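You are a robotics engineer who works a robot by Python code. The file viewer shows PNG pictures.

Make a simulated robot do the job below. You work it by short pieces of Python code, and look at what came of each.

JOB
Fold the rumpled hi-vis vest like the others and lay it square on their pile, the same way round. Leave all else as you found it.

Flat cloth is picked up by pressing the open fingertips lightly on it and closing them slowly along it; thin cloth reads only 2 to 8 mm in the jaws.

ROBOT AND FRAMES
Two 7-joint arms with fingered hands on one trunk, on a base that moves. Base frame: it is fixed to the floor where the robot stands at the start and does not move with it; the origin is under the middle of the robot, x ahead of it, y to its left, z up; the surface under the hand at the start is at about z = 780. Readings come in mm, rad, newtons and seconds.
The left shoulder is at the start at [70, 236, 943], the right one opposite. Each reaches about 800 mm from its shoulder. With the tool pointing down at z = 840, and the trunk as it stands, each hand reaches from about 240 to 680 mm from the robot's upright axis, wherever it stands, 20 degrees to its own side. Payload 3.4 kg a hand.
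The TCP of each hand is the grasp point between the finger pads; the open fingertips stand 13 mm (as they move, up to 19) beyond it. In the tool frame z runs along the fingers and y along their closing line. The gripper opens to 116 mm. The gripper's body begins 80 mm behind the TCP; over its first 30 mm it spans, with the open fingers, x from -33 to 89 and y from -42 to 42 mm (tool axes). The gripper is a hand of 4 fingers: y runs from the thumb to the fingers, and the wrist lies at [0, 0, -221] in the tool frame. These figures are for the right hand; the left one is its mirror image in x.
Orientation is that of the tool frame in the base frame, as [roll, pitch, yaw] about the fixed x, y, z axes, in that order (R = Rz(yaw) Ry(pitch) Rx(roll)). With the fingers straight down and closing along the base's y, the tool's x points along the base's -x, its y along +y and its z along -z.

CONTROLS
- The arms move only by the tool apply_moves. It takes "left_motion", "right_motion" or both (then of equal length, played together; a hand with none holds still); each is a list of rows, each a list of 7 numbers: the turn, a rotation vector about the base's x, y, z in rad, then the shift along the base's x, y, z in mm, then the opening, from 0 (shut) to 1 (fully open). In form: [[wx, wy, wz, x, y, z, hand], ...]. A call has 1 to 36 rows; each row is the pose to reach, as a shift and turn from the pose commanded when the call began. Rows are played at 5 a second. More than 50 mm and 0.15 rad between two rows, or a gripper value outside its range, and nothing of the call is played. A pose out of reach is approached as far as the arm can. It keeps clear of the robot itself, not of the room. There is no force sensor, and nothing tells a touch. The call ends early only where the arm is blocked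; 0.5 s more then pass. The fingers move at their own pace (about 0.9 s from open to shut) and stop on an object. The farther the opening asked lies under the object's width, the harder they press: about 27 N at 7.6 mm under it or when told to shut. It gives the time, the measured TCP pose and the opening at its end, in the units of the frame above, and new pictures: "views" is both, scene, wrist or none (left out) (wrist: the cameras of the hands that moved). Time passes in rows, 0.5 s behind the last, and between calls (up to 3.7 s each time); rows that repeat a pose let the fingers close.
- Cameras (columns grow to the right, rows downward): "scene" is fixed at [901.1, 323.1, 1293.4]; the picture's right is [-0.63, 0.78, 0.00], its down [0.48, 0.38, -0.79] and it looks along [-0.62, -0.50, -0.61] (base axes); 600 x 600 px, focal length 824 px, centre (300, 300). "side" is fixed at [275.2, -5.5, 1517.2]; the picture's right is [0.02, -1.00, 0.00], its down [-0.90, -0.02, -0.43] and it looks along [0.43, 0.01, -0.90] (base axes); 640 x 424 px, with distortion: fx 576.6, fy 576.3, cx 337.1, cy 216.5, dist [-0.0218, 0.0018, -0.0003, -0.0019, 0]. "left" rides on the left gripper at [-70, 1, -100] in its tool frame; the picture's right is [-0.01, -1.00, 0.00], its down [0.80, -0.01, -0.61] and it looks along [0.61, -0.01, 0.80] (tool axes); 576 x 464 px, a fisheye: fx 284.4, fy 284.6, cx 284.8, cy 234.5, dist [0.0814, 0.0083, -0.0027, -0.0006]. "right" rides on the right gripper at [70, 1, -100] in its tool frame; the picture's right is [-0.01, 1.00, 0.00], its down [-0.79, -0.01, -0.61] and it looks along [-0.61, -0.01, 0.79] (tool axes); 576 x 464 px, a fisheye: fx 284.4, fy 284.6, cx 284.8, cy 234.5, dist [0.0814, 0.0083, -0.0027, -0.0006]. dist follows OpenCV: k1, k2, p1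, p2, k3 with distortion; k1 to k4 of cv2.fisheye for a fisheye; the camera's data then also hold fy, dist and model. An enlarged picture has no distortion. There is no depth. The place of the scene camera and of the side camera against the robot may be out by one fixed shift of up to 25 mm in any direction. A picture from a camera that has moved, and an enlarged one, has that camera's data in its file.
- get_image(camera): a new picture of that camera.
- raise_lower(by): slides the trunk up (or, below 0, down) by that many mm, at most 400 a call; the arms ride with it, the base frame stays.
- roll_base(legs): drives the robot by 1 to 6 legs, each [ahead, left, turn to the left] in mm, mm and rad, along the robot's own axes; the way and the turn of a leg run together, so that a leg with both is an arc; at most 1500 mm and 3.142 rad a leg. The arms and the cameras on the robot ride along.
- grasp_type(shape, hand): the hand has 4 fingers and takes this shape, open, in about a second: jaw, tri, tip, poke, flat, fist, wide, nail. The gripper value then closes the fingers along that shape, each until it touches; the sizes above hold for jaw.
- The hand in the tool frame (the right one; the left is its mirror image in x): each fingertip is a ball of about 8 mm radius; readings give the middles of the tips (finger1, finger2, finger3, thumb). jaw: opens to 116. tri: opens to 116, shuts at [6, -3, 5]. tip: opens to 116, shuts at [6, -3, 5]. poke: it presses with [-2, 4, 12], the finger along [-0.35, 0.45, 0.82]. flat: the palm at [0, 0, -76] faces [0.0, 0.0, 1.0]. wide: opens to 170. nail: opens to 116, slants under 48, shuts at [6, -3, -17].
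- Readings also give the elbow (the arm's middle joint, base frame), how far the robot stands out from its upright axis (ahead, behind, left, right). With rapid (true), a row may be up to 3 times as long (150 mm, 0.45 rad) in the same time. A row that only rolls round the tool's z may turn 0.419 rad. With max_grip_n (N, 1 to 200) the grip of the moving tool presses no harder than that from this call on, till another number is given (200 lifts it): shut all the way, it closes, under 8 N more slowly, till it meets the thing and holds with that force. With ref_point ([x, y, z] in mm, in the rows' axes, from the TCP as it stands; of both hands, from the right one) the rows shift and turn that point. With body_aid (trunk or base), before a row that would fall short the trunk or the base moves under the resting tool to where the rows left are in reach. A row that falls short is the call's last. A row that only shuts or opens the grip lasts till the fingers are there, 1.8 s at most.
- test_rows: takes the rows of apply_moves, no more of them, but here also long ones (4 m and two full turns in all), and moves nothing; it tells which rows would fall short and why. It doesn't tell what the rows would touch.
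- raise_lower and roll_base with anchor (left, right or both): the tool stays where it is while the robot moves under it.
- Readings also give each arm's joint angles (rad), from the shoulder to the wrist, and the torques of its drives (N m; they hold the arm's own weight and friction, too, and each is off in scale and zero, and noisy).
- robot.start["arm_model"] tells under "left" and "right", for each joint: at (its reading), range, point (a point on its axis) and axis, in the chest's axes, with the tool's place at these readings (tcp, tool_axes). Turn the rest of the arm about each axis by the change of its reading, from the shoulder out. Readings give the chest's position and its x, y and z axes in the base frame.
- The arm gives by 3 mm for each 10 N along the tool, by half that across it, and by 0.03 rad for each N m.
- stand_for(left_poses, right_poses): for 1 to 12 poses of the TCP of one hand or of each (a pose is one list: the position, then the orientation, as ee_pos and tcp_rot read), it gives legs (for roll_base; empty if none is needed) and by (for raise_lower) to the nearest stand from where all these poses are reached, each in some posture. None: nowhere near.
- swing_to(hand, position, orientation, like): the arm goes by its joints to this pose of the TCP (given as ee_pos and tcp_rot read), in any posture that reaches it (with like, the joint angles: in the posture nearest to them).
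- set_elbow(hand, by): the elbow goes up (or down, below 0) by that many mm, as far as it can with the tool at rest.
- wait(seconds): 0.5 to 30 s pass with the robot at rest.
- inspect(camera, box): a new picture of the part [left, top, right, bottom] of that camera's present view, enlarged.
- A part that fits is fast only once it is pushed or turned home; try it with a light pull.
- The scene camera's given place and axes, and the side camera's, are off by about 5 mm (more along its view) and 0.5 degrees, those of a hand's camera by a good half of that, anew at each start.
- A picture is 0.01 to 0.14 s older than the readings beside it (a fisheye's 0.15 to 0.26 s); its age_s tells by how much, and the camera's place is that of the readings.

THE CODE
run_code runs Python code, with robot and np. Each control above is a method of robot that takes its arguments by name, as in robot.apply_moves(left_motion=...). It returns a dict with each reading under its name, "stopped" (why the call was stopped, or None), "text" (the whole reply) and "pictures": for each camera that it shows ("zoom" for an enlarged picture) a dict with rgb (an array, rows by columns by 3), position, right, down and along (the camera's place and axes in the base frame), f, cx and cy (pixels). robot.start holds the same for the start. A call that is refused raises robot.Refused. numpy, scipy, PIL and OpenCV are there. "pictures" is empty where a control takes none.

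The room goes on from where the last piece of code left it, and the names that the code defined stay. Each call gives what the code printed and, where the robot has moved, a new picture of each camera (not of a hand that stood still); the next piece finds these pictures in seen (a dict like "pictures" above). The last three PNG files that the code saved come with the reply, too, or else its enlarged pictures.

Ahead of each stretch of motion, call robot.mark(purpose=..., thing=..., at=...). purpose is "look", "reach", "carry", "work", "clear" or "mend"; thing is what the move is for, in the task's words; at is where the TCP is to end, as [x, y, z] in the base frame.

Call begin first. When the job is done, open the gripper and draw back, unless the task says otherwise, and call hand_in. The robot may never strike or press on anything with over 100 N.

Request:
begin()

```text
The code runs in /workdir/runs/start0.
clock: 0.0
left_ee_pos: [496.6, 184.5, 956.7]
left_tcp_rot: [-3.141, -0.001, 3.141]
left_grip_width: 115.7
left_shape: jaw
left_fingertips: [[-18.9, 66.2, 5.3], [18.3, 66.3, 5.9], [19.4, -65.5, 4.3], [-19.2, -64.8, 4.9]]
left_joint angles: [1.977, 0.599, -1.415, 1.344, -1.307, 2.011, -0.74]
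left_joint torques: [13.67, -1.45, 4.92, -2.2, 0.0, -0.1, 0.0]
left_elbow: [289.2, 366.9, 1043.6]
right_ee_pos: [557.0, -188.2, 969.3]
right_tcp_rot: [-3.142, -0.001, 3.141]
right_grip_width: 115.9
right_shape: jaw
right_fingertips: [[18.9, 66.1, 5.0], [-18.1, 65.9, 5.3], [-18.8, -65.9, 4.7], [18.8, -66.3, 4.5]]
right_joint angles: [2.011, 0.38, -1.489, 0.894, 1.751, -2.011, -1.0]
right_joint torques: [11.24, 0.38, 5.09, -0.2, -0.09, -0.1, 0.03]
right_elbow: [307.3, -311.2, 1057.1]
trunk travel left (down, up): [-450.0, 490.0]
robot x, y, heading: [0.9, -0.7, 0.002]
stands out: [606.0, 263.0, 437.0, 377.0]
chest position: [3.1, -0.4, 943.0]
chest axes: [[1.0, 0.0, -0.0033], [0.0, 1.0, -0.0001], [0.0033, 0.0001, 1.0]]
at 0 s; pictures: scene, right, left, side
```

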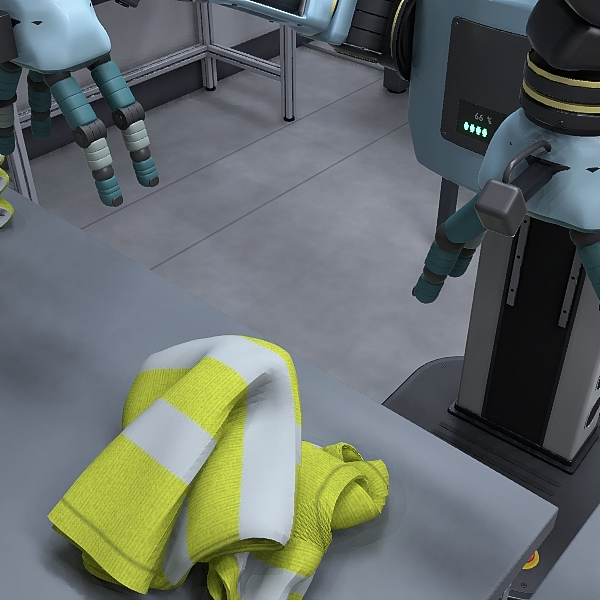

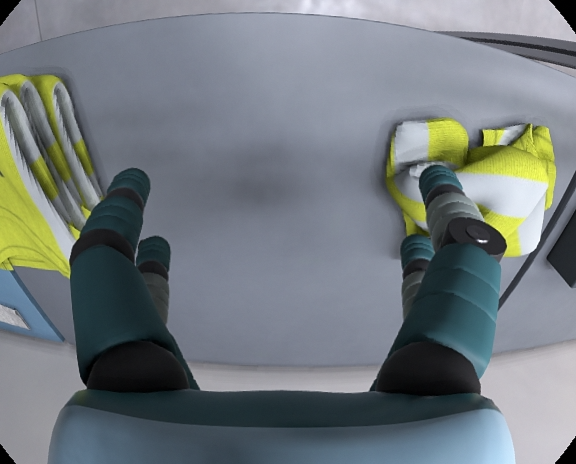

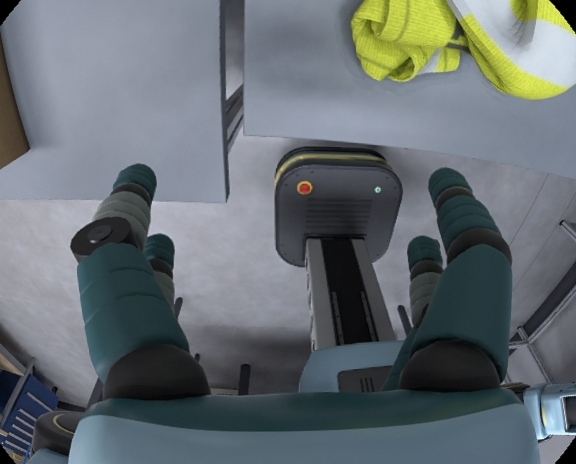

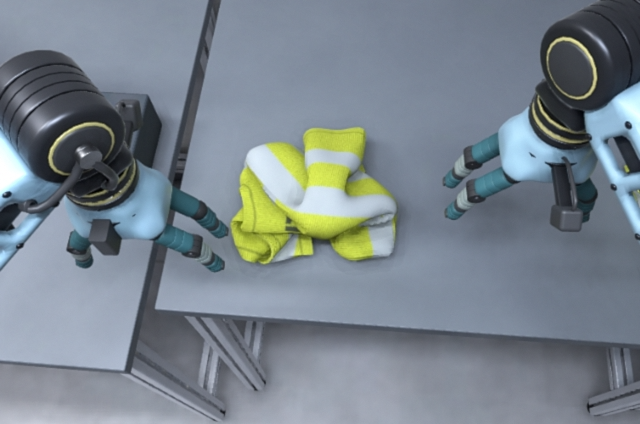

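```python
import numpy as np, cv2, json
from PIL import Image
S=robot.start
print(S.keys())
for k,v in S['pictures'].items():
    print(k,{a:(b if a!='rgb' else b.shape) for a,b in v.items()})
print(S['arm_model'])
r=robot.inspect(camera='right',box=[0,40,220,360])
print(r['text'])
z=r['pictures']['zoom']; print({a:(b if a!='rgb' else b.shape) for a,b in z.items()})
r2=robot.inspect(camera='side',box=[210,100,420,290])
r3=robot.inspect(camera='scene',box=[20,300,420,600])
```

```text
dict_keys(['stopped', 'text', 'clock', 'left_ee_pos', 'left_tcp_rot', 'left_grip_width', 'left_shape', 'left_fingertips', 'left_joint angles', 'left_joint torques', 'left_elbow', 'right_ee_pos', 'right_tcp_rot', 'right_grip_width', 'right_shape', 'right_fingertips', 'right_joint angles', 'right_joint torques', 'right_elbow', 'trunk travel left (down, up)', 'robot x, y, heading', 'stands out', 'chest position', 'chest axes', 'pictures', 'arm_model'])
scene {'position': array([ 901.1,  323.1, 1293.4]), 'right': array([-0.6258,  0.78  ,  0.    ]), 'down': array([ 0.4757,  0.3816, -0.7925]), 'along': array([-0.6182, -0.4959, -0.6099]), 'f': 824.2, 'cx': 300.0, 'cy': 300.0, 'age_s': 0.022, 'rgb': (600, 600, 3)}
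right {'position': array([ 488.8, -185.7, 1069.4]), 'right': array([ 1.04e-02,  1.00e+00, -5.00e-04]), 'down': array([ 0.7965, -0.008 ,  0.6045]), 'along': array([ 0.6045, -0.0066, -0.7966]), 'f': 284.4, 'cx': 284.8, 'cy': 234.5, 'fy': 284.6, 'dist': array([ 0.0814,  0.0083, -0.0027, -0.0006]), 'model': 'fisheye', 'age_s': 0.2, 'rgb': (464, 576, 3)}
left {'position': array([ 566.3,  184.9, 1056. ]), 'right': array([ 8.6e-03, -1.0e+00,  8.0e-04]), 'down': array([-0.7943, -0.0064,  0.6075]), 'along': array([-0.6075, -0.0059, -0.7943]), 'f': 284.4, 'cx': 284.8, 'cy': 234.5, 'fy': 284.6, 'dist': array([ 0.0814,  0.0083, -0.0027, -0.0006]), 'model': 'fisheye', 'age_s': 0.211, 'rgb': (464, 576, 3)}
side {'position': array([ 275.2,   -5.5, 1517.2]), 'right': array([ 0.0227, -0.9997,  0.    ]), 'down': array([-0.9029, -0.0205, -0.4294]), 'along': array([ 0.4293,  0.0097, -0.9031]), 'f': 576.6, 'cx': 337.1, 'cy': 216.5, 'fy': 576.3, 'dist': array([-0.0218,  0.0018, -0.0003, -0.0019,  0.    ]), 'model': 'radial', 'age_s': 0.045, 'rgb': (424, 640, 3)}
{'left': {'at': [1.97816, 0.59847, -1.41459, 1.34373, -1.30743, 2.01114, -0.7395], 'range': [[-1.15192, 2.96706], [-0.40143, 2.56563], [-2.56563, 2.56563], [0.03491, 2.51327], [-2.86234, 2.86234], [-2.00713, 2.00713], [-3.00197, 3.00197]], 'point': [[66.9, 169.1, 0.3], [66.9, 236.0, 0.3], [129.0, 282.2, 27.4], [286.9, 366.7, 101.0], [364.1, 322.8, 149.6], [489.5, 184.8, 238.3], [489.8, 184.8, 183.3]], 'axis': [[0.0, -1.0, -0.0001], [-0.3992, -0.0001, 0.9169], [-0.7575, -0.5634, -0.3299], [0.4747, -0.1284, -0.8707], [-0.6073, 0.6683, -0.4296], [0.7387, 0.674, 0.0043], [-0.0057, -0.0002, 1.0]], 'slides': [False, False, False, False, False, False, False], 'tcp': [490.7, 184.9, 16.9], 'tool_axes': [[-1.0, -0.0002, -0.0057], [-0.0002, 1.0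, 0.0002], [0.0057, 0.0002, -1.0]]}, 'right': {'at': [2.01062, 0.38101, -1.48946, 0.89413, 1.75091, -2.01149, -1.00042], 'range': [[-1.15192, 2.96706], [-0.40143, 2.56563], [-2.56563, 2.56563], [0.03491, 2.51327], [-2.86234, 2.86234], [-2.00713, 2.00713], [-3.00197, 3.00197]], 'point': [[66.9, -169.3, 0.3], [66.9, -236.2, 0.3], [135.7, -266.7, 32.9], [304.8, -311.4, 115.8], [391.9, -288.9, 162.3], [548.6, -188.1, 251.1], [548.9, -188.1, 196.1]], 'axis': [[0.0, -1.0, -0.0001], [0.4287, 0.0001, -0.9034], [0.8386, -0.372, 0.3979], [-0.4546, -0.0755, 0.8875], [0.7591, 0.4884, 0.4303], [0.5399, -0.8417, 0.0031], [0.0052, -0.0003, -1.0]], 'slides': [False, False, False, False, False, False, False], 'tcp': [549.7, -188.2, 29.7], 'tool_axes': [[-1.0, 0.0, -0.0052], [0.0, 1.0, -0.0003], [0.0052, -0.0003, -1.0]]}}
1.17 times; it has an f, cx and cy of its own
{'position': array([ 488.8, -185.7, 1069.4]), 'right': array([ 1.04e-02,  1.00e+00, -5.00e-04]), 'down': array([ 0.7965, -0.008 ,  0.6045]), 'along': array([ 0.6045, -0.0066, -0.7966]), 'f': 331.4, 'cx': 593.8, 'cy': 365.0, 'age_s': 0.2, 'rgb': (576, 576, 3)}
at 0 s; pictures: 002_zoom.png, 003_zoom.png, 004_zoom.png
```

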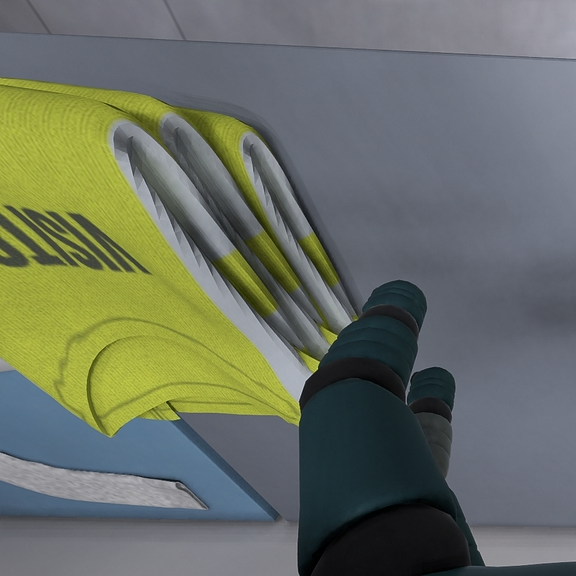

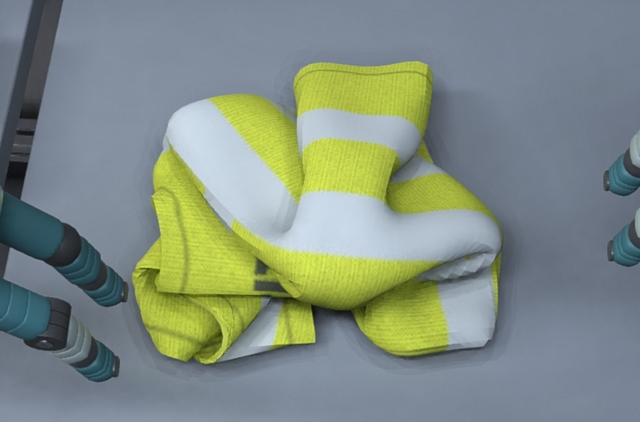

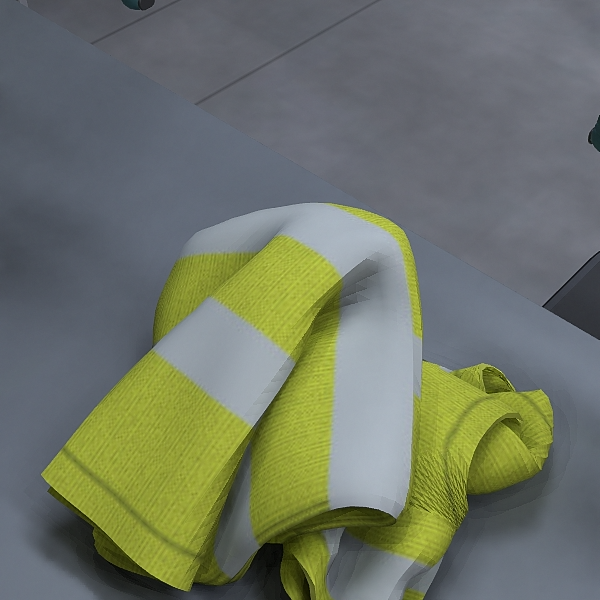

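```python
from scipy.spatial.transform import Rotation as Rot
def proj(c,P):
    P=np.asarray(P,float); d=P-c['position']
    x=d@c['right']; y=d@c['down']; z=d@c['along']
    m=c.get('model'); fy=c.get('fy',c['f'])
    if m=='fisheye':
        r=np.hypot(x,y); th=np.arctan2(r,z); k=c['dist']
        td=th*(1+k[0]*th**2+k[1]*th**4+k[2]*th**6+k[3]*th**8)
        s=td/np.maximum(r,1e-9); u=x*s; v=y*s
        bad=th>1.5
    else:
        bad=z<=1
        z=np.where(bad,1,z)
        u=x/z; v=y/z
        if m=='radial':
            k1,k2,p1,p2,k3=c['dist']; r2=u*u+v*v; f=1+k1*r2+k2*r2**2+k3*r2**3
            u,v=u*f+2*p1*u*v+p2*(r2+2*u*u), v*f+p1*(r2+2*v*v)+2*p2*u*v
    U=c['f']*u+c['cx']; V=fy*v+c['cy']
    U=np.where(bad,-1e4,U);V=np.where(bad,-1e4,V)
    return np.stack([U,V],-1)
def ray(c,uv):
    u=(uv[0]-c['cx'])/c['f']; v=(uv[1]-c['cy'])/c.get('fy',c['f']); m=c.get('model')
    if m=='fisheye':
        td=np.hypot(u,v); k=c['dist']; th=td
        for i in range(30):
            th=td/(1+k[0]*th**2+k[1]*th**4+k[2]*th**6+k[3]*th**8)
        d=np.array([u/max(td,1e-9)*np.sin(th),v/max(td,1e-9)*np.sin(th),np.cos(th)])
    else:
        if m=='radial':
            p=cv2.undistortPoints(np.array([[[u,v]]],float),np.eye(3),np.array(c['dist'],float))[0,0]; u,v=p
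        d=np.array([u,v,1.])
    w=d[0]*c['right']+d[1]*c['down']+d[2]*c['along']
    return w/np.linalg.norm(w)
def onz(c,uv,z=780):
    d=ray(c,uv); return c['position']+d*(z-c['position'][2])/d[2]
def tri(*obs):
    A=np.zeros((3,3));b=np.zeros(3)
    for c,uv in obs:
        d=ray(c,uv);M=np.eye(3)-np.outer(d,d);A+=M;b+=M@c['position']
    p=np.linalg.solve(A,b)
    e=[np.linalg.norm(np.cross(p-c['position'],ray(c,uv))) for c,uv in obs]
    return p.round(1),np.round(e,1)
def ortho(c,x0,x1,y0,y1,z=780,s=1.0,grid=100,name=None):
    # picture: up=+x, left=+y
    xs=np.arange(x1,x0,-1/s); ys=np.arange(y1,y0,-1/s)
    Y,X=np.meshgrid(ys,xs); P=np.stack([X,Y,np.full_like(X,z)],-1)
    uv=proj(c,P).astype(np.float32)
    im=cv2.remap(np.ascontiguousarray(c['rgb']),uv[...,0],uv[...,1],cv2.INTER_CUBIC)
    if grid:
        ov=im.copy()
        for x in range(int(np.ceil(x0/grid))*grid,int(x1)+1,grid):
            r=int((x1-x)*s); cv2.line(ov,(0,r),(im.shape[1],r),(255,0,0),1)
        for y in range(int(np.ceil(y0/grid))*grid,int(y1)+1,grid):
            q=int((y1-y)*s); cv2.line(ov,(q,0),(q,im.shape[0]),(255,0,0),1)
        im=cv2.addWeighted(ov,0.35,im,0.65,0)
        for x in range(int(np.ceil(x0/grid))*grid,int(x1)+1,grid):
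            cv2.putText(im,str(x),(2,int((x1-x)*s)-2),0,0.4,(255,255,255),1)
        for y in range(int(np.ceil(y0/grid))*grid,int(y1)+1,grid):
            cv2.putText(im,str(y),(int((y1-y)*s)+2,12),0,0.4,(255,255,255),1)
    if name: Image.fromarray(im).save(name)
    return im
P0=S['pictures']
ortho(P0['right'],200,1300,-1100,500,s=0.7,name='o_r.png')
ortho(P0['side'],200,1100,-500,600,s=0.8,name='o_s.png')
ortho(P0['scene'],200,900,-600,400,s=0.8,name='o_c.png')
```

```text
at 0 s; pictures: o_r.png, o_s.png, o_c.png
```

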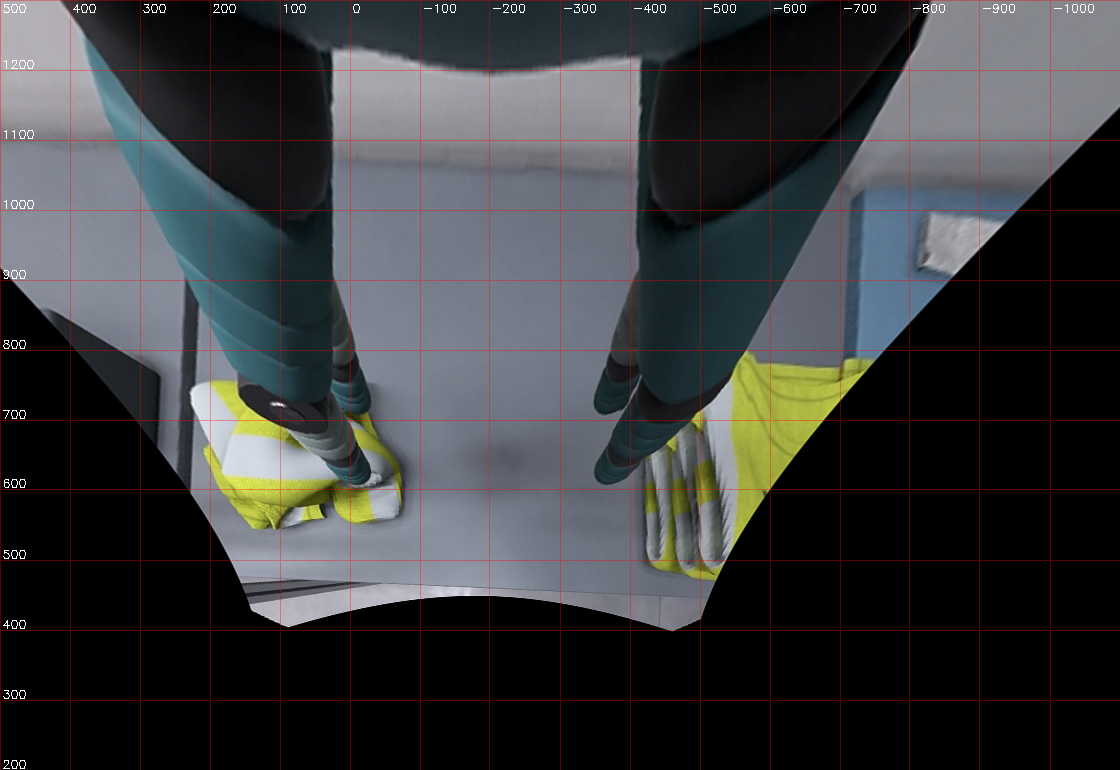

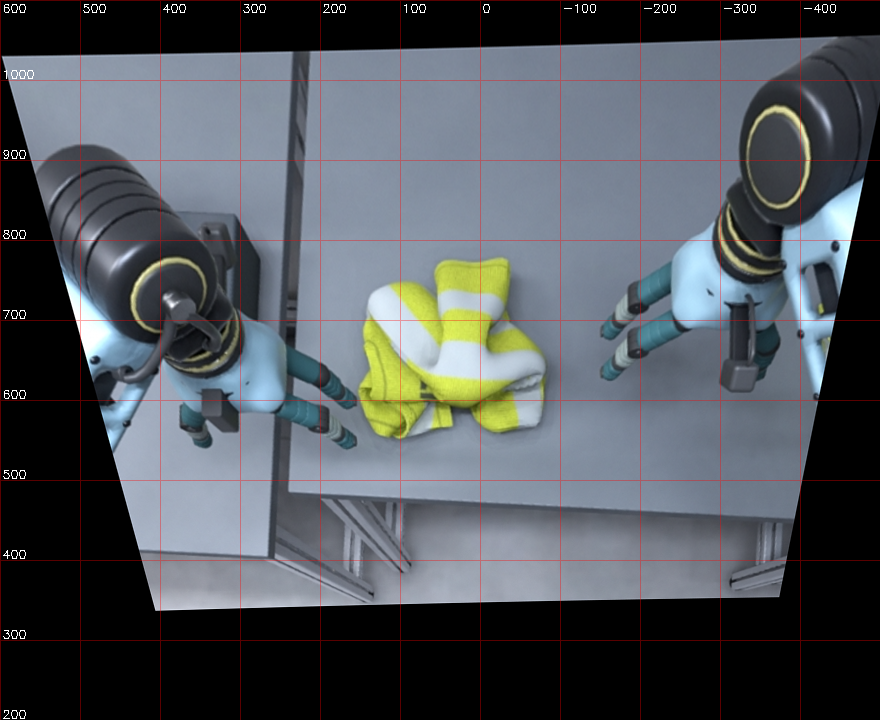

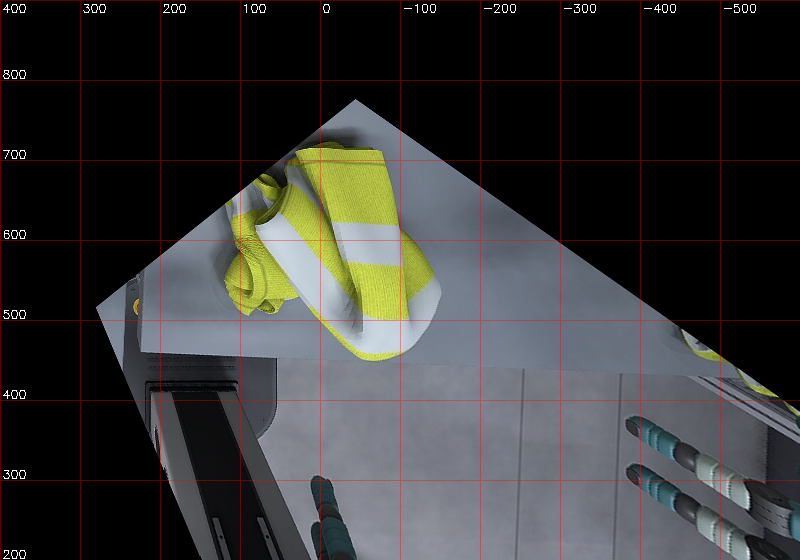

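```python
def virt(cams,target,f,size=(900,700),up=None,name=None):
    pos=cams[0]['position']; a=np.array(target,float)-pos; a/=np.linalg.norm(a)
    up=np.array([0,0,1.]) if up is None else np.array(up,float)
    r=np.cross(a,up); r/=np.linalg.norm(r); d=np.cross(a,r)
    W,H=size; U,V=np.meshgrid(np.arange(W),np.arange(H))
    P=pos+300*(a+((U-W/2)/f)[...,None]*r+((V-H/2)/f)[...,None]*d)
    out=np.zeros((H,W,3),np.uint8)
    for c in cams:
        uv=proj(c,P).astype(np.float32); h,w=c['rgb'].shape[:2]
        ok=(uv[...,0]>=1)&(uv[...,0]<w-1)&(uv[...,1]>=1)&(uv[...,1]<h-1)
        im=cv2.remap(np.ascontiguousarray(c['rgb']),uv[...,0],uv[...,1],cv2.INTER_CUBIC)
        ok&=im.sum(-1)>0
        out[ok]=im[ok]
    if name: Image.fromarray(out).save(name)
    return dict(position=pos,right=r,down=d,along=a,f=f,cx=W/2,cy=H/2,rgb=out)
def zoom(cam,box): return robot.inspect(camera=cam,box=[int(b) for b in box])['pictures']['zoom']
zs=[zoom('right',b) for b in ([0,50,130,180],[0,130,130,260],[0,210,130,340])]
for z in zs: print(z['f'],z['cx'],z['cy'])
v=virt([P0['right']]+zs,[620,-520,820],900,name='v1.png')
```

```text
582.8 922.1 647.3
699.5 988.1 426.7
698.4 987.3 145.5
at 0 s; pictures: v1.png
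```

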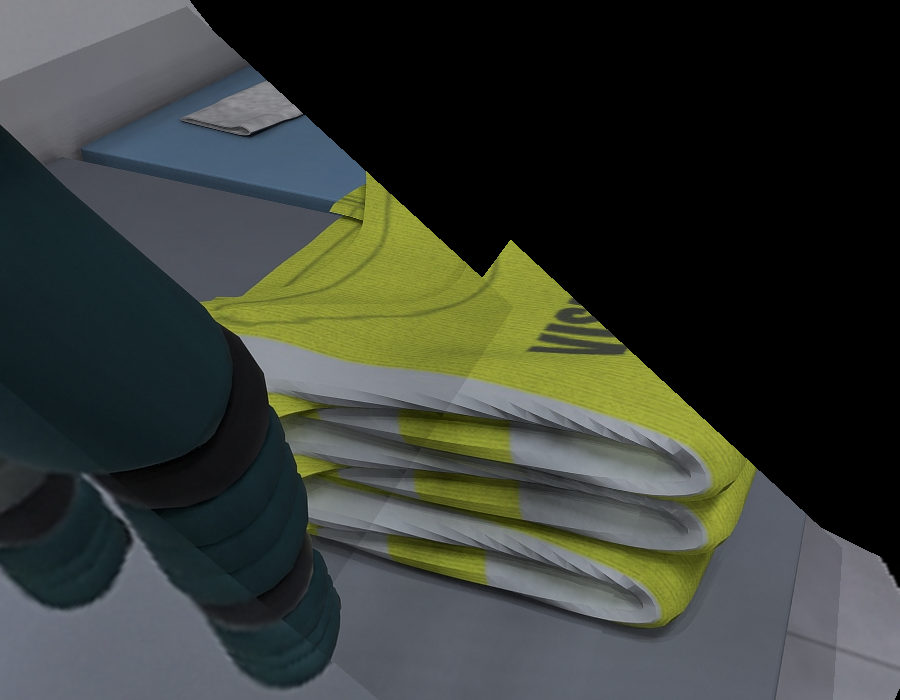

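```python
def Rm(rpy): return Rot.from_euler('xyz',rpy).as_matrix()
def tips(st,h):
    return np.array(st[h+'_ee_pos'])+np.array(st[h+'_fingertips'])@Rm(st[h+'_tcp_rot']).T
def mark_pts(c,pts,scale=1,col=(255,0,0),rad=None):
    im=np.ascontiguousarray(c['rgb']).copy()
    if scale!=1: im=cv2.resize(im,None,fx=scale,fy=scale,interpolation=cv2.INTER_CUBIC)
    for p in pts:
        uv=(proj(c,p)+0.5)*scale-0.5
        r=3 if rad is None else int(rad*c['f']*scale/np.linalg.norm(p-c['position']))
        cv2.circle(im,(int(round(uv[0])),int(round(uv[1]))),r,col,1)
    return im
T=np.vstack([tips(S,'left'),tips(S,'right')]); print(T.round(1))
za=zoom('side',[60,170,240,290]); zb=zoom('side',[430,140,610,260])
Image.fromarray(np.vstack([mark_pts(za,T,rad=8),mark_pts(zb,T,rad=8)])).save('a.png')
zc=zoom('scene',[0,70,180,250]); zd=zoom('scene',[400,200,600,400])
Image.fromarray(np.hstack([mark_pts(zc,T,rad=8),mark_pts(zd,T,rad=8)])).save('b.png')
for z in (za,zb,zc,zd): print(proj(z,T).round(0).tolist())
```

```text
[[ 515.5  250.7  951.3]
 [ 478.3  250.8  950.8]
 [ 477.2  119.   952.5]
 [ 515.8  119.7  951.8]
 [ 538.1 -122.1  964.3]
 [ 575.1 -122.3  964. ]
 [ 575.8 -254.1  964.6]
 [ 538.2 -254.5  964.8]]
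[[155.0, 231.0], [131.0, 347.0], [572.0, 358.0], [584.0, 239.0], [1383.0, 171.0], [1376.0, 64.0], [1802.0, 70.0], [1823.0, 180.0]]
[[-1141.0, 337.0], [-1166.0, 452.0], [-727.0, 463.0], [-715.0, 344.0], [81.0, 277.0], [74.0, 170.0], [499.0, 176.0], [519.0, 285.0]]
[[2051.0, 1108.0], [2130.0, 999.0], [1510.0, 722.0], [1414.0, 816.0], [489.0, 419.0], [368.0, 485.0], [15.0, 310.0], [137.0, 254.0]]
[[646.0, 607.0], [717.0, 509.0], [159.0, 260.0], [73.0, 344.0], [-760.0, -13.0], [-869.0, 46.0], [-1186.0, -111.0], [-1077.0, -161.0]]
at 0 s; pictures: a.png, b.png
```

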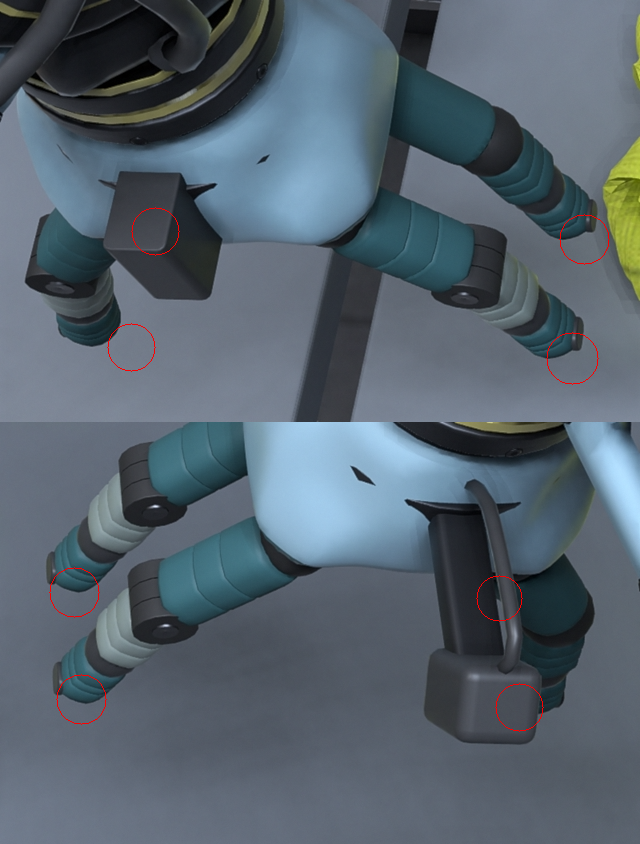

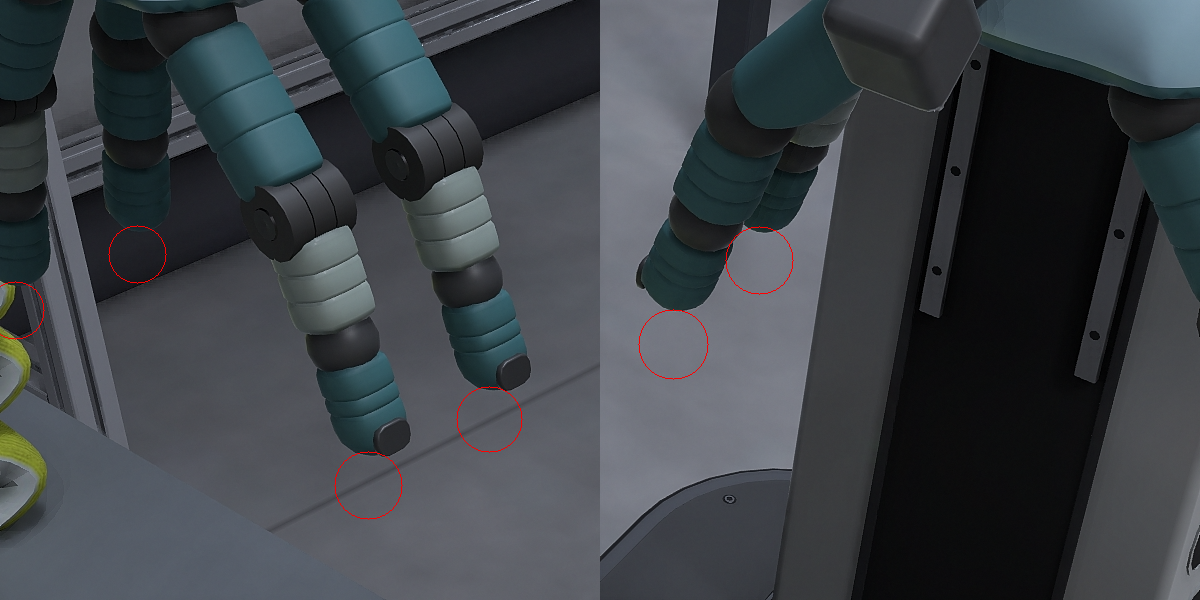

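```python
from scipy.optimize import least_squares
obs_side=[(za,1,(90,318)),(za,2,(553,335)),(za,3,(570,213)),(zb,4,(83,258)),(zb,5,(77,145)),(zb,7,(538,268))]
obs_scene=[(zc,4,(490,358)),(zc,5,(370,420)),(zc,7,(137,197)),(zc,6,(18,250)),(zd,3,(79,275)),(zd,2,(163,198))]
def adj(c,p):
    c=dict(c); R=Rot.from_rotvec(p[3:6]).as_matrix()
    c['position']=c['position']+p[:3]
    for k in('right','down','along'): c[k]=R@c[k]
    return c
def res(q):
    r=[]
    for o,p in((obs_side,q[3:9]),(obs_scene,q[9:15])):
        pp=p.copy(); pp[:3]+=q[:3]
        for c,i,uv in o: r+=list((proj(adj(c,pp),T[i])-uv)/4)
        r+=list(p[:3]/4)+list(p[3:]/0.006)
    r+=list(q[:3]/20)
    return np.array(r)
q=least_squares(res,np.zeros(15),x_scale=[1]*6+[.001]*3+[1]*3+[.001]*3).x
print(q.round(4),res(q).round(1))
CAL={'side':q[3:9].copy(),'scene':q[9:15].copy()}
for k in CAL: CAL[k][:3]+=q[:3]
def cal(c,k): return adj(c,CAL[k]) if k in CAL else c
sd=cal(P0['side'],'side'); sc=cal(P0['scene'],'scene')
print('corner',tri((sd,(155,308)),(sc,(557,509)),(P0['left'],(244,134))))
print(onz(sd,(155,308)),onz(sc,(557,509)),onz(P0['left'],(244,134)))
print('front edge',onz(sd,(630,342)),onz(sc,(20,195)),onz(P0['right'],(288,13)),onz(P0['right'],(100,27)))
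```

```text
[ 4.24820e+00  2.42870e+00 -1.57328e+01 -1.70760e+00 -1.83010e+00
 -2.67630e+00 -7.40000e-03  2.80000e-03  5.20000e-03  1.87760e+00
  1.92730e+00  2.04710e+00 -1.40000e-03  8.00000e-04  5.00000e-04] [ 1.4  0.6 -0.6  0.1 -1.4  0.   0.7 -0.6  0.5  0.2 -0.5 -0.1 -0.4 -0.5
 -0.7 -1.2  0.5  0.9  0.3 -0.5 -0.2 -0.1  0.3  0.1 -0.6  0.2 -0.3  0.8
  0.5 -0.5  0.5  0.5  0.5 -0.2  0.1  0.1  0.2  0.1 -0.8]
corner (array([479.6, 227.9, 779.2]), array([1.2, 2.5, 3.4]))
[479.94886865 228.69667835 780.        ] [479.5320557  230.39130919 780.        ] [480.10714469 224.34439181 780.        ]
front edge [ 452.97539602 -376.26685205  780.        ] [ 448.07685343 -470.6125241   780.        ] [ 461.49975493 -182.6944456   780.        ] [ 452.76946037 -365.69513751  780.        ]
at 0 s; pictures: none, as the robot has not moved
```

```python
s1=cal(zoom('side',[222,170,330,275]),'side'); s2=cal(zoom('side',[235,120,345,225]),'side'); s3=cal(zoom('side',[295,165,405,270]),'side'); s4=cal(zoom('side',[295,115,405,220]),'side')
VS=virt([sd,s4,s2,s3,s1],[650,35,800],3400,size=(1100,950),up=[1,0,0],name='v_side.png')
c1=cal(zoom('scene',[190,400,400,600]),'scene'); c2=cal(zoom('scene',[30,410,230,600]),'scene'); c3=cal(zoom('scene',[110,320,320,520]),'scene')
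VC=virt([sc,c3,c2,c1],onz(sc,(215,475),800),2700,size=(1200,950),name='v_scene.png')
l1=zoom('left',[340,0,470,100]); l2=zoom('left',[440,0,576,110])
r1=zoom('right',[380,110,490,220]); r2=zoom('right',[460,110,570,270])
VL=virt([P0['left'],l2,l1],[590,60,800],1100,size=(1000,520),name=None)
VR=virt([P0['right'],r2,r1],[630,30,810],1300,size=(1000,620),name=None)
Image.fromarray(np.vstack([VL['rgb'],VR['rgb']])).save('v_hands.png')
```

```text
at 0 s; pictures: v_side.png, v_scene.png, v_hands.png
```

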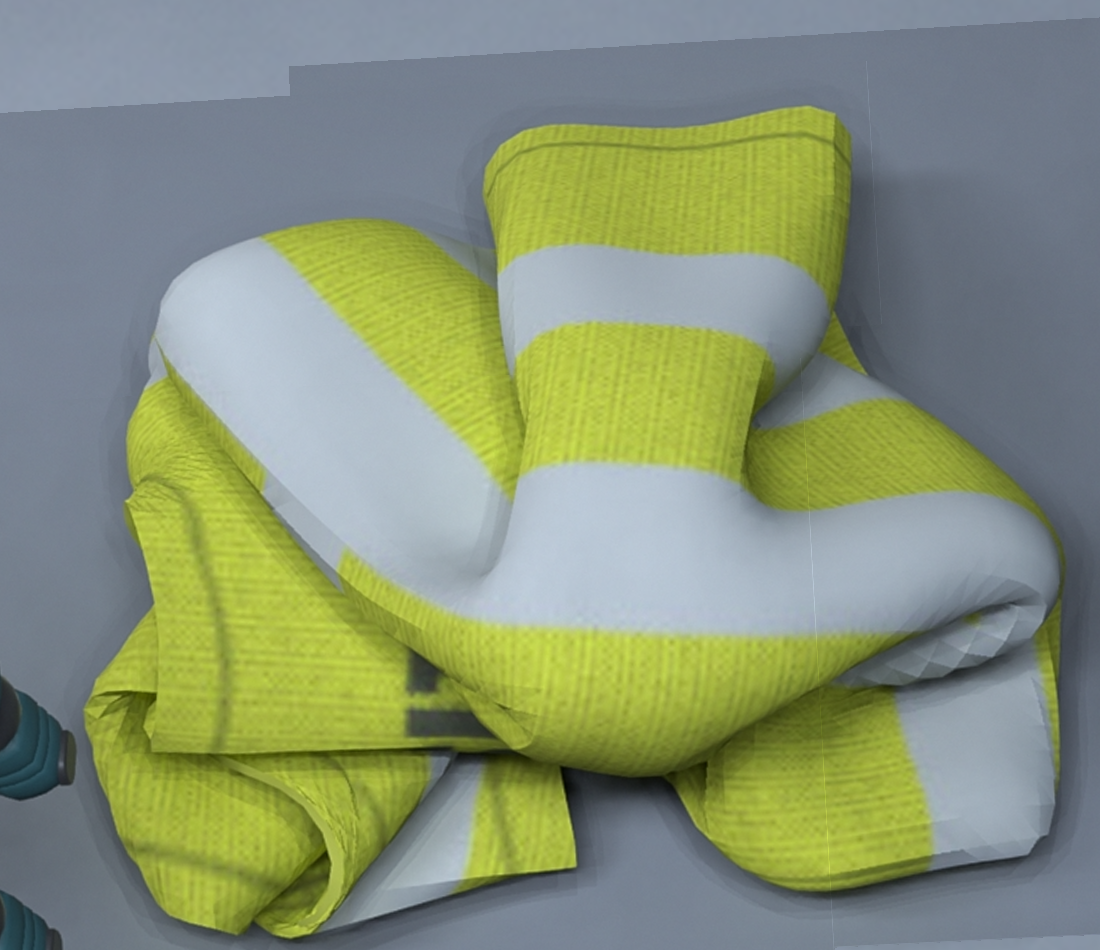

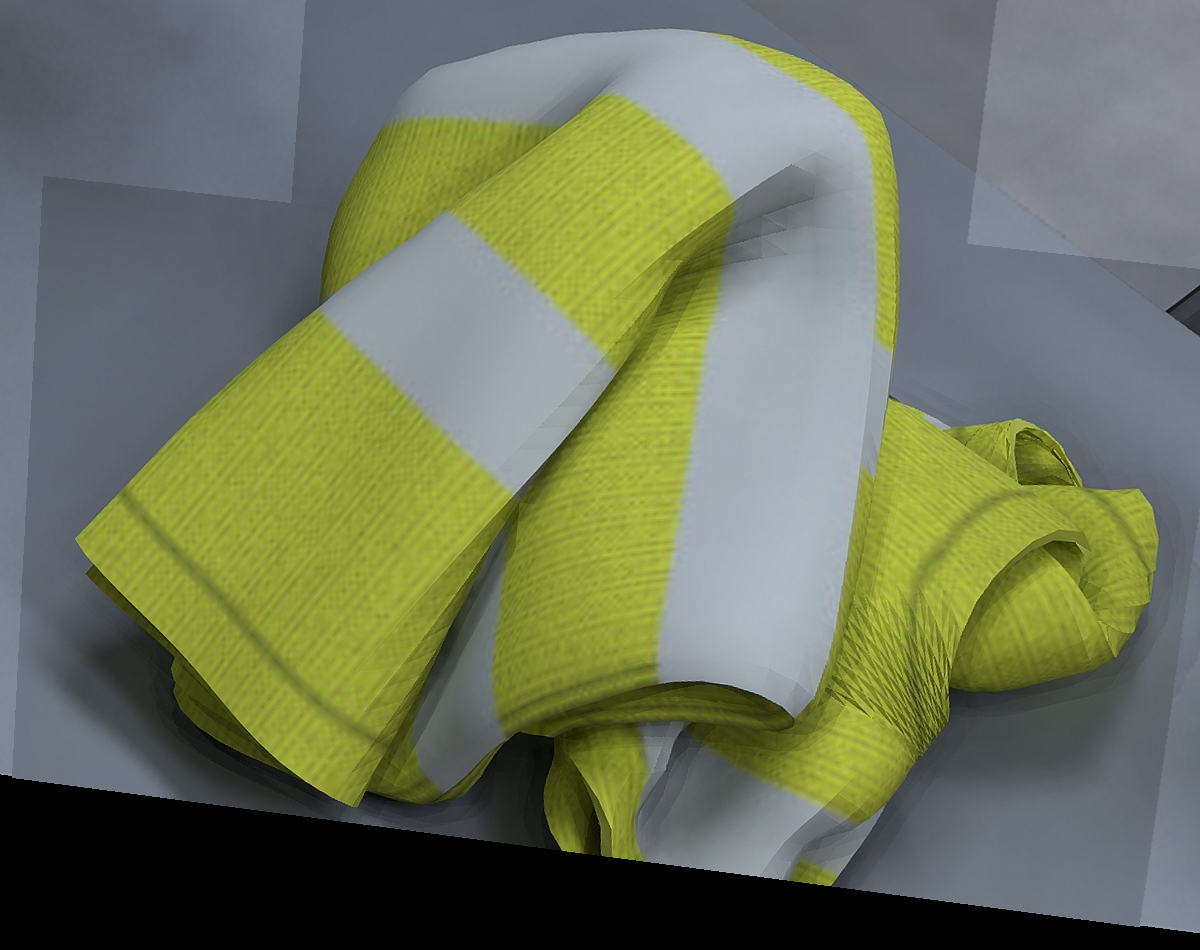

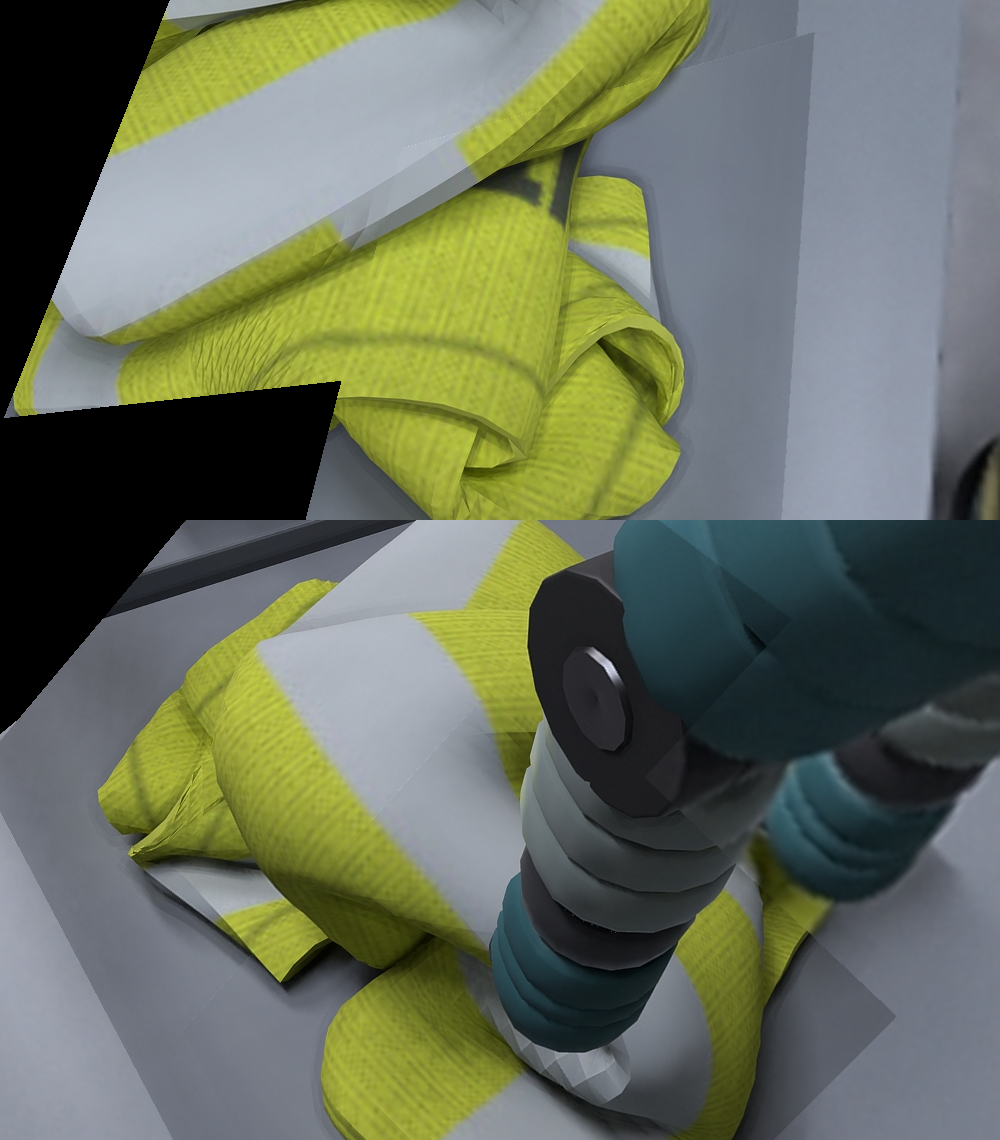

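```python
print('estop',tri((sc,(531,559)),(P0['left'],(304,187))))
zz=cal(zoom('side',[110,290,330,424]),'side'); zz2=cal(zoom('side',[500,320,640,424]),'side')
Image.fromarray(np.vstack([zz['rgb'],zz2['rgb']])).save('a.png')
for uv in [(265,388),(222,418),(250,345),(612,400),(590,405),(635,400)]:
    print(uv,onz(sd,uv,0).round(),onz(sd,uv,150).round())
for uv in [(335,150),(276,200),(402,200)]:
    print(uv,onz(P0['left'],uv,200).round(),onz(P0['left'],uv,280).round())
AM=S['arm_model']
def fk(h,q,full=False):
    m=AM[h]; Tm=np.eye(4); pts=[]; axs=[]
    for i in range(7):
        a=np.array(m['axis'][i]);a=a/np.linalg.norm(a); p=np.array(m['point'][i])
        pts.append(Tm[:3,:3]@p+Tm[:3,3]); axs.append(Tm[:3,:3]@a)
        R=Rot.from_rotvec(a*(q[i]-m['at'][i])).as_matrix(); E=np.eye(4);E[:3,:3]=R;E[:3,3]=p-R@p
        Tm=Tm@E
    pos=Tm[:3,:3]@np.array(m['tcp'])+Tm[:3,3]; R=Tm[:3,:3]@np.array(m['tool_axes']).T
    return (pos,R,np.array(pts),np.array(axs)) if full else (pos,R)
for h in('left','right'):
    p,R,pts,ax=fk(h,AM[h]['at'],True); print(h,p,np.linalg.norm(pts[3]-pts[1]),np.linalg.norm(pts[5]-pts[3]),np.linalg.norm(pts[5]-pts[1]))
    q=np.array(AM[h]['at']); q[3]=0.04; pts=fk(h,q,True)[2]; print('max wrist reach',np.linalg.norm(pts[5]-pts[1]))
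```

```text
estop (array([130.7, 126.8, 239.5]), array([9.3, 9.3]))
(265, 388) [501. 172.   0.] [479. 154. 150.]
(222, 418) [426. 272.   0.] [411. 244. 150.]
(250, 345) [608. 220.   0.] [575. 197. 150.]
(612, 400) [ 494. -706.    0.] [ 472. -636.  150.]
(590, 405) [ 480. -648.    0.] [ 460. -583.  150.]
(635, 400) [ 495. -765.    0.] [ 473. -689.  150.]
(335, 150) [249.  23. 200.] [279.  38. 280.]
(276, 200) [ 62. 210. 200.] [110. 208. 280.]
(402, 200) [  72. -245.  200.] [ 118. -205.  280.]
left [490.7 184.9  16.9] 274.99632724820157 304.9355013769305 487.70503380629566
max wrist reach 578.1150251272613
right [ 549.7 -188.2   29.7] 274.939447878983 304.8727931449443 545.2055942486284
max wrist reach 577.9932681450772
at 0 s; pictures: a.png
```

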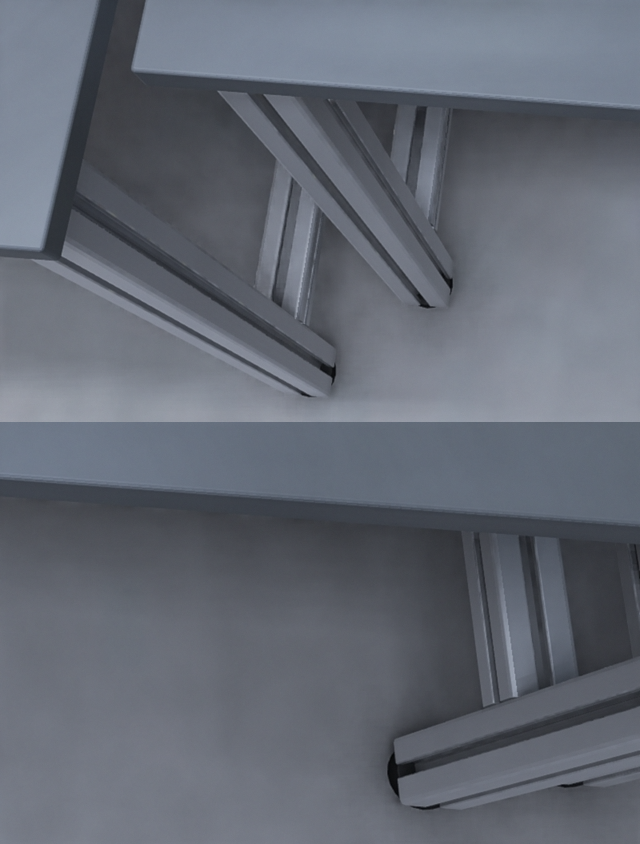

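```python
ST=S
def upd(r):
    global ST
    ST=r
    if r.get('stopped'): print('STOPPED:',r['stopped'])
    return r
def show(r=None):
    r=r or ST
    for h in('left','right'):
        print(h,np.round(r[h+'_ee_pos'],1),np.round(r[h+'_tcp_rot'],3),'w',r[h+'_grip_width'],'q',np.round(r[h+'_joint angles'],2),'elb',np.round(r[h+'_elbow']))
    print('base',r['robot x, y, heading'],'chest',r['chest position'],'t',r['clock'])
robot.mark(purpose='look',thing='pile of folded vests',at=[537,-500,1130])
upd(robot.raise_lower(by=220)); show()
n=10
s=lambda t:(1-np.cos(np.pi*t))/2
rows=[[0,0,0,-20*s(i/n),-312*s(i/n),-60*s(i/n),1] for i in range(1,n+1)]
t=robot.test_rows(right_motion=rows); print(t['text'])
```

```text
left [ 498.1  184.7 1174.7] [-3.141e+00 -1.000e-03  3.141e+00] w 115.7 q [ 1.98  0.6  -1.42  1.35 -1.31  2.01 -0.74] elb [ 293.  367. 1265.]
right [ 557.  -187.4 1189.9] [-3.140e+00 -3.000e-03  3.141e+00] w 115.9 q [ 2.01  0.38 -1.48  0.9   1.75 -2.01 -1.  ] elb [ 310. -313. 1278.]
base [0.9, -0.7, 0.002] chest [3.1, 1.1, 1163.5] t 3.2
every row is in reach
right fingertips at the last pose, as now bent (base frame): [[516.0, -434.0, 1125.0], [554.0, -434.0, 1125.0], [554.0, -566.0, 1125.0], [516.0, -566.0, 1125.0]]
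at 3 s; pictures: scene, right, left, side
```

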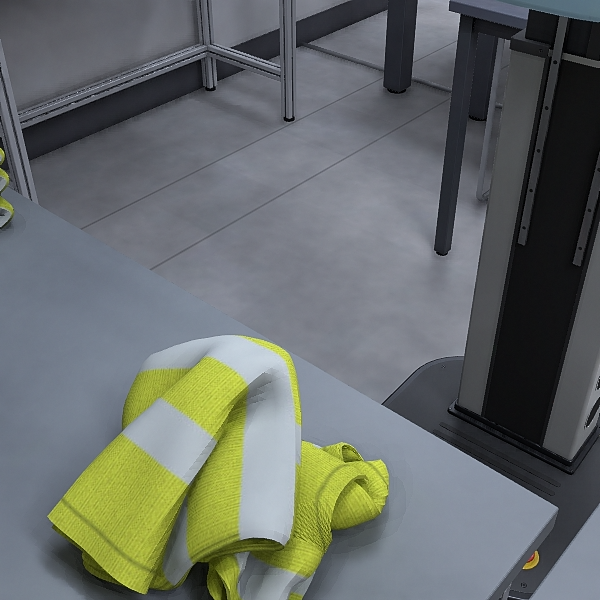

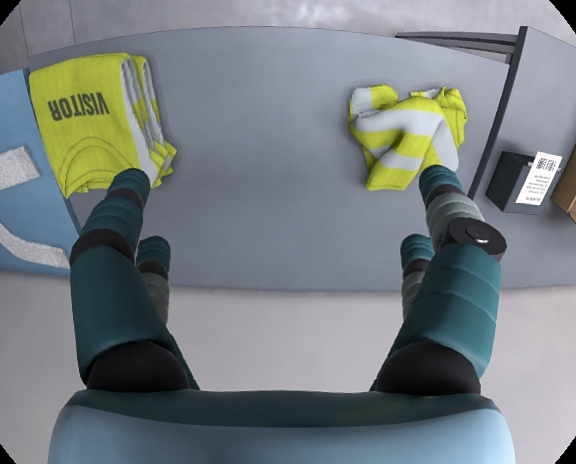

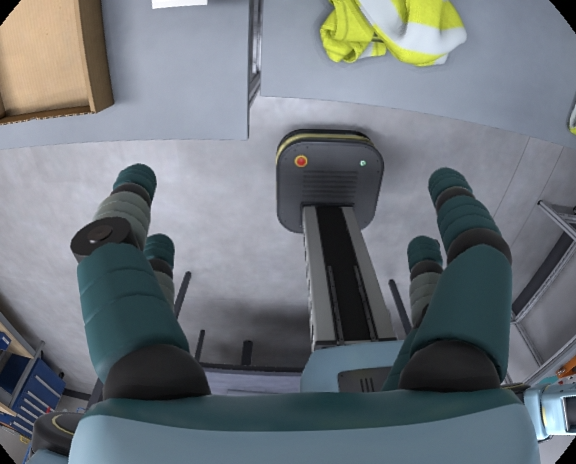

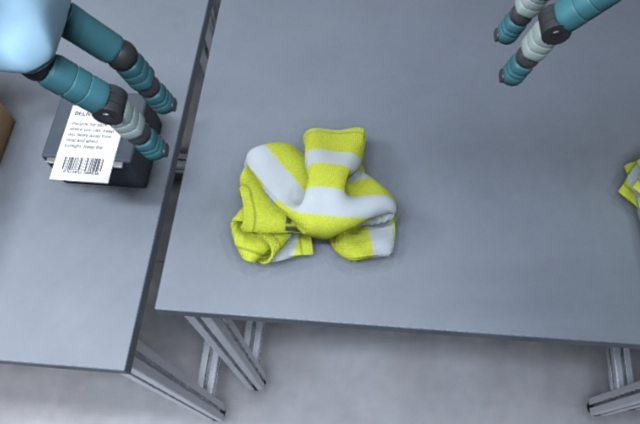

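```python
P1=dict(seen)
pa=[zoom('right',b) for b in ([20,40,130,150],[90,40,190,140],[30,110,130,210],[100,110,190,200])]
VP=virt([P1['right']]+pa,[610,-520,840],2000,size=(1300,1000),name='v1.png')
ps=cal(zoom('side',[570,140,640,240]),'side')
Image.fromarray(ps['rgb']).save('a.png')
```

```text
at 3 s; pictures: v1.png, a.png
```

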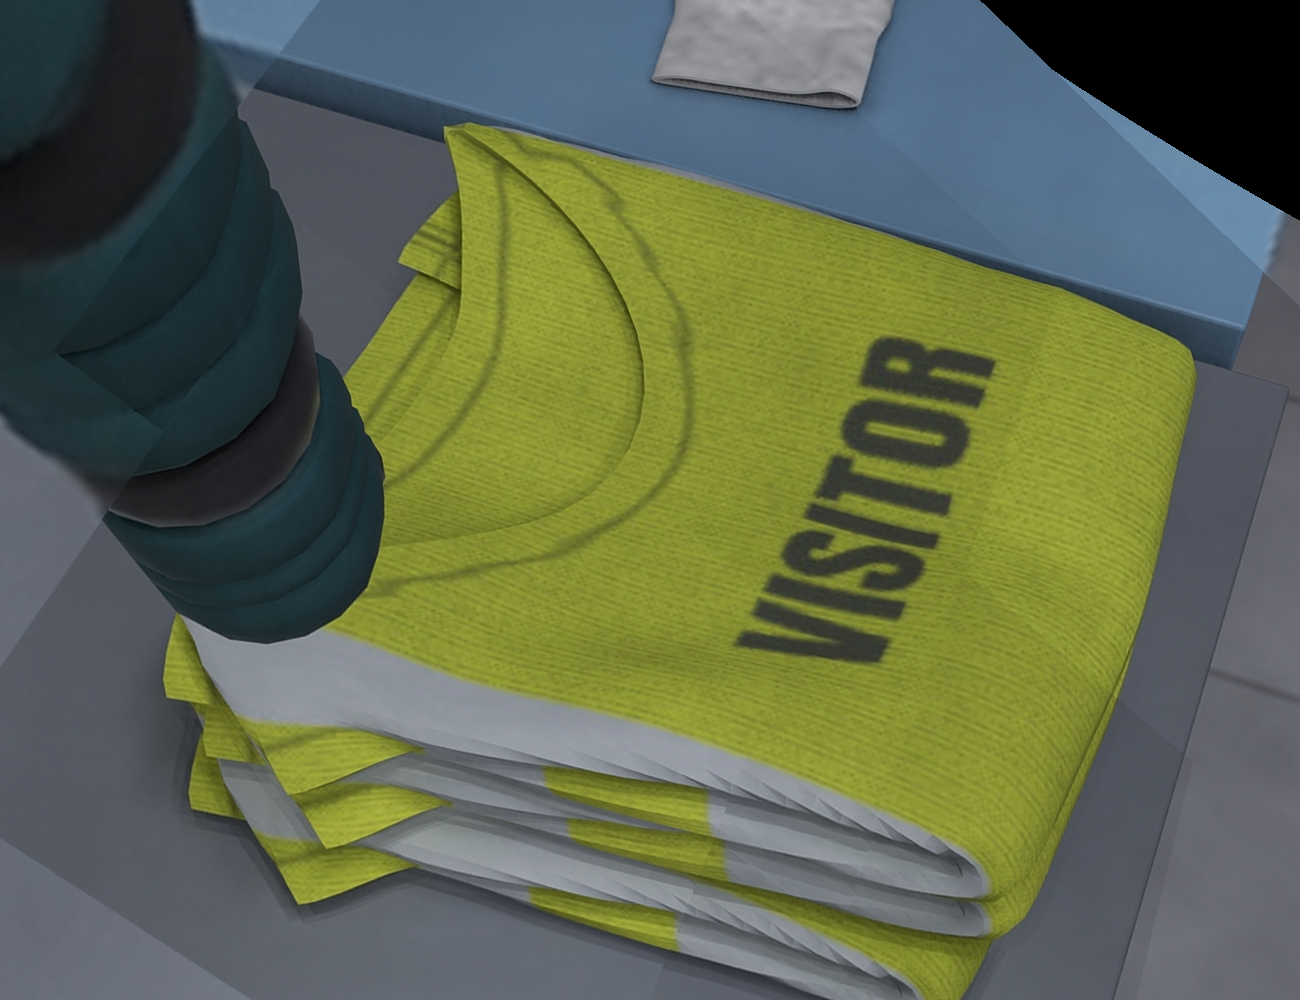

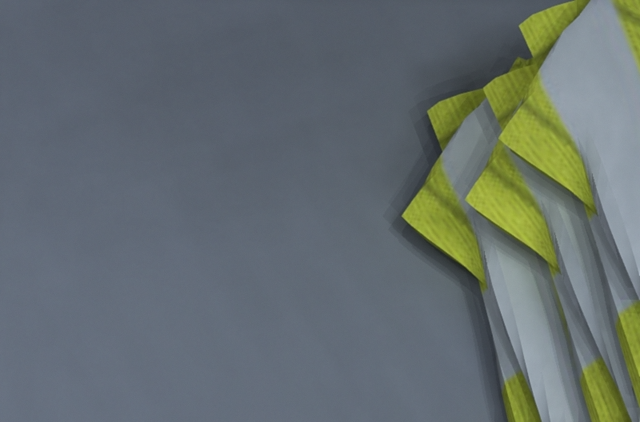

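```python
print('V top',tri((v,(529,350)),(VP,(738,645))))
print('fold L top',tri((v,(707,480)),(VP,(988,886))))
print('fold L 2',tri((v,(705,538)),(VP,(988,922))))
print('band edge top vest',tri((v,(512,432)),(VP,(710,795))))
print('band edge bottom vest',tri((v,(488,580)),(VP,(678,945))))
print('far right tip',tri((v,(367,172)),(VP,(446,128))))
print('strap corner top',tri((ps,(500,139)),(VP,(303,793))))
print('strap corner 2',tri((ps,(467,199)),(VP,(326,847))))
print('strap corner 3',tri((ps,(403,216)),(VP,(299,903))))
print('hem corner 3',tri((ps,(428,110)),(VP,(191,808))))
print('hem corner top',tri((ps,(520,26)),(VP,(165,697))))
print('table corner',onz(VP,(1287,388)))
ims=[ortho(VP,420,820,-760,-360,z=zz_,s=1.6,grid=50) for zz_ in (860,780)]
Image.fromarray(np.hstack(ims)).save('a.png')
```

```text
V top (array([ 564. , -459. ,  873.7]), array([0.3, 0.3]))
fold L top (array([ 489.6, -419.5,  866. ]), array([0.4, 0.4]))
fold L 2 (array([ 486.7, -429.4,  830.5]), array([0.2, 0.2]))
band edge top vest (array([ 558.1, -421.3,  864.3]), array([0.3, 0.3]))
band edge bottom vest (array([ 563.2, -415.3,  791.2]), array([0.5, 0.5]))
far right tip (array([ 723. , -639.4,  847.6]), array([2.1, 2.1]))
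strap corner top (array([ 651.3, -388.3,  863.8]), array([0.3, 0.3]))
strap corner 2 (array([ 653.4, -396.5,  823.3]), array([1.7, 1.7]))
strap corner 3 (array([ 664.3, -392.9,  790.9]), array([1.7, 1.7]))
hem corner 3 (array([ 707.1, -410.2,  788.5]), array([1.8, 1.8]))
hem corner top (array([ 702.1, -409.9,  849.7]), array([2., 2.]))
table corner [ 439.95627938 -684.57049753  780.        ]
at 3 s; pictures: a.png
```

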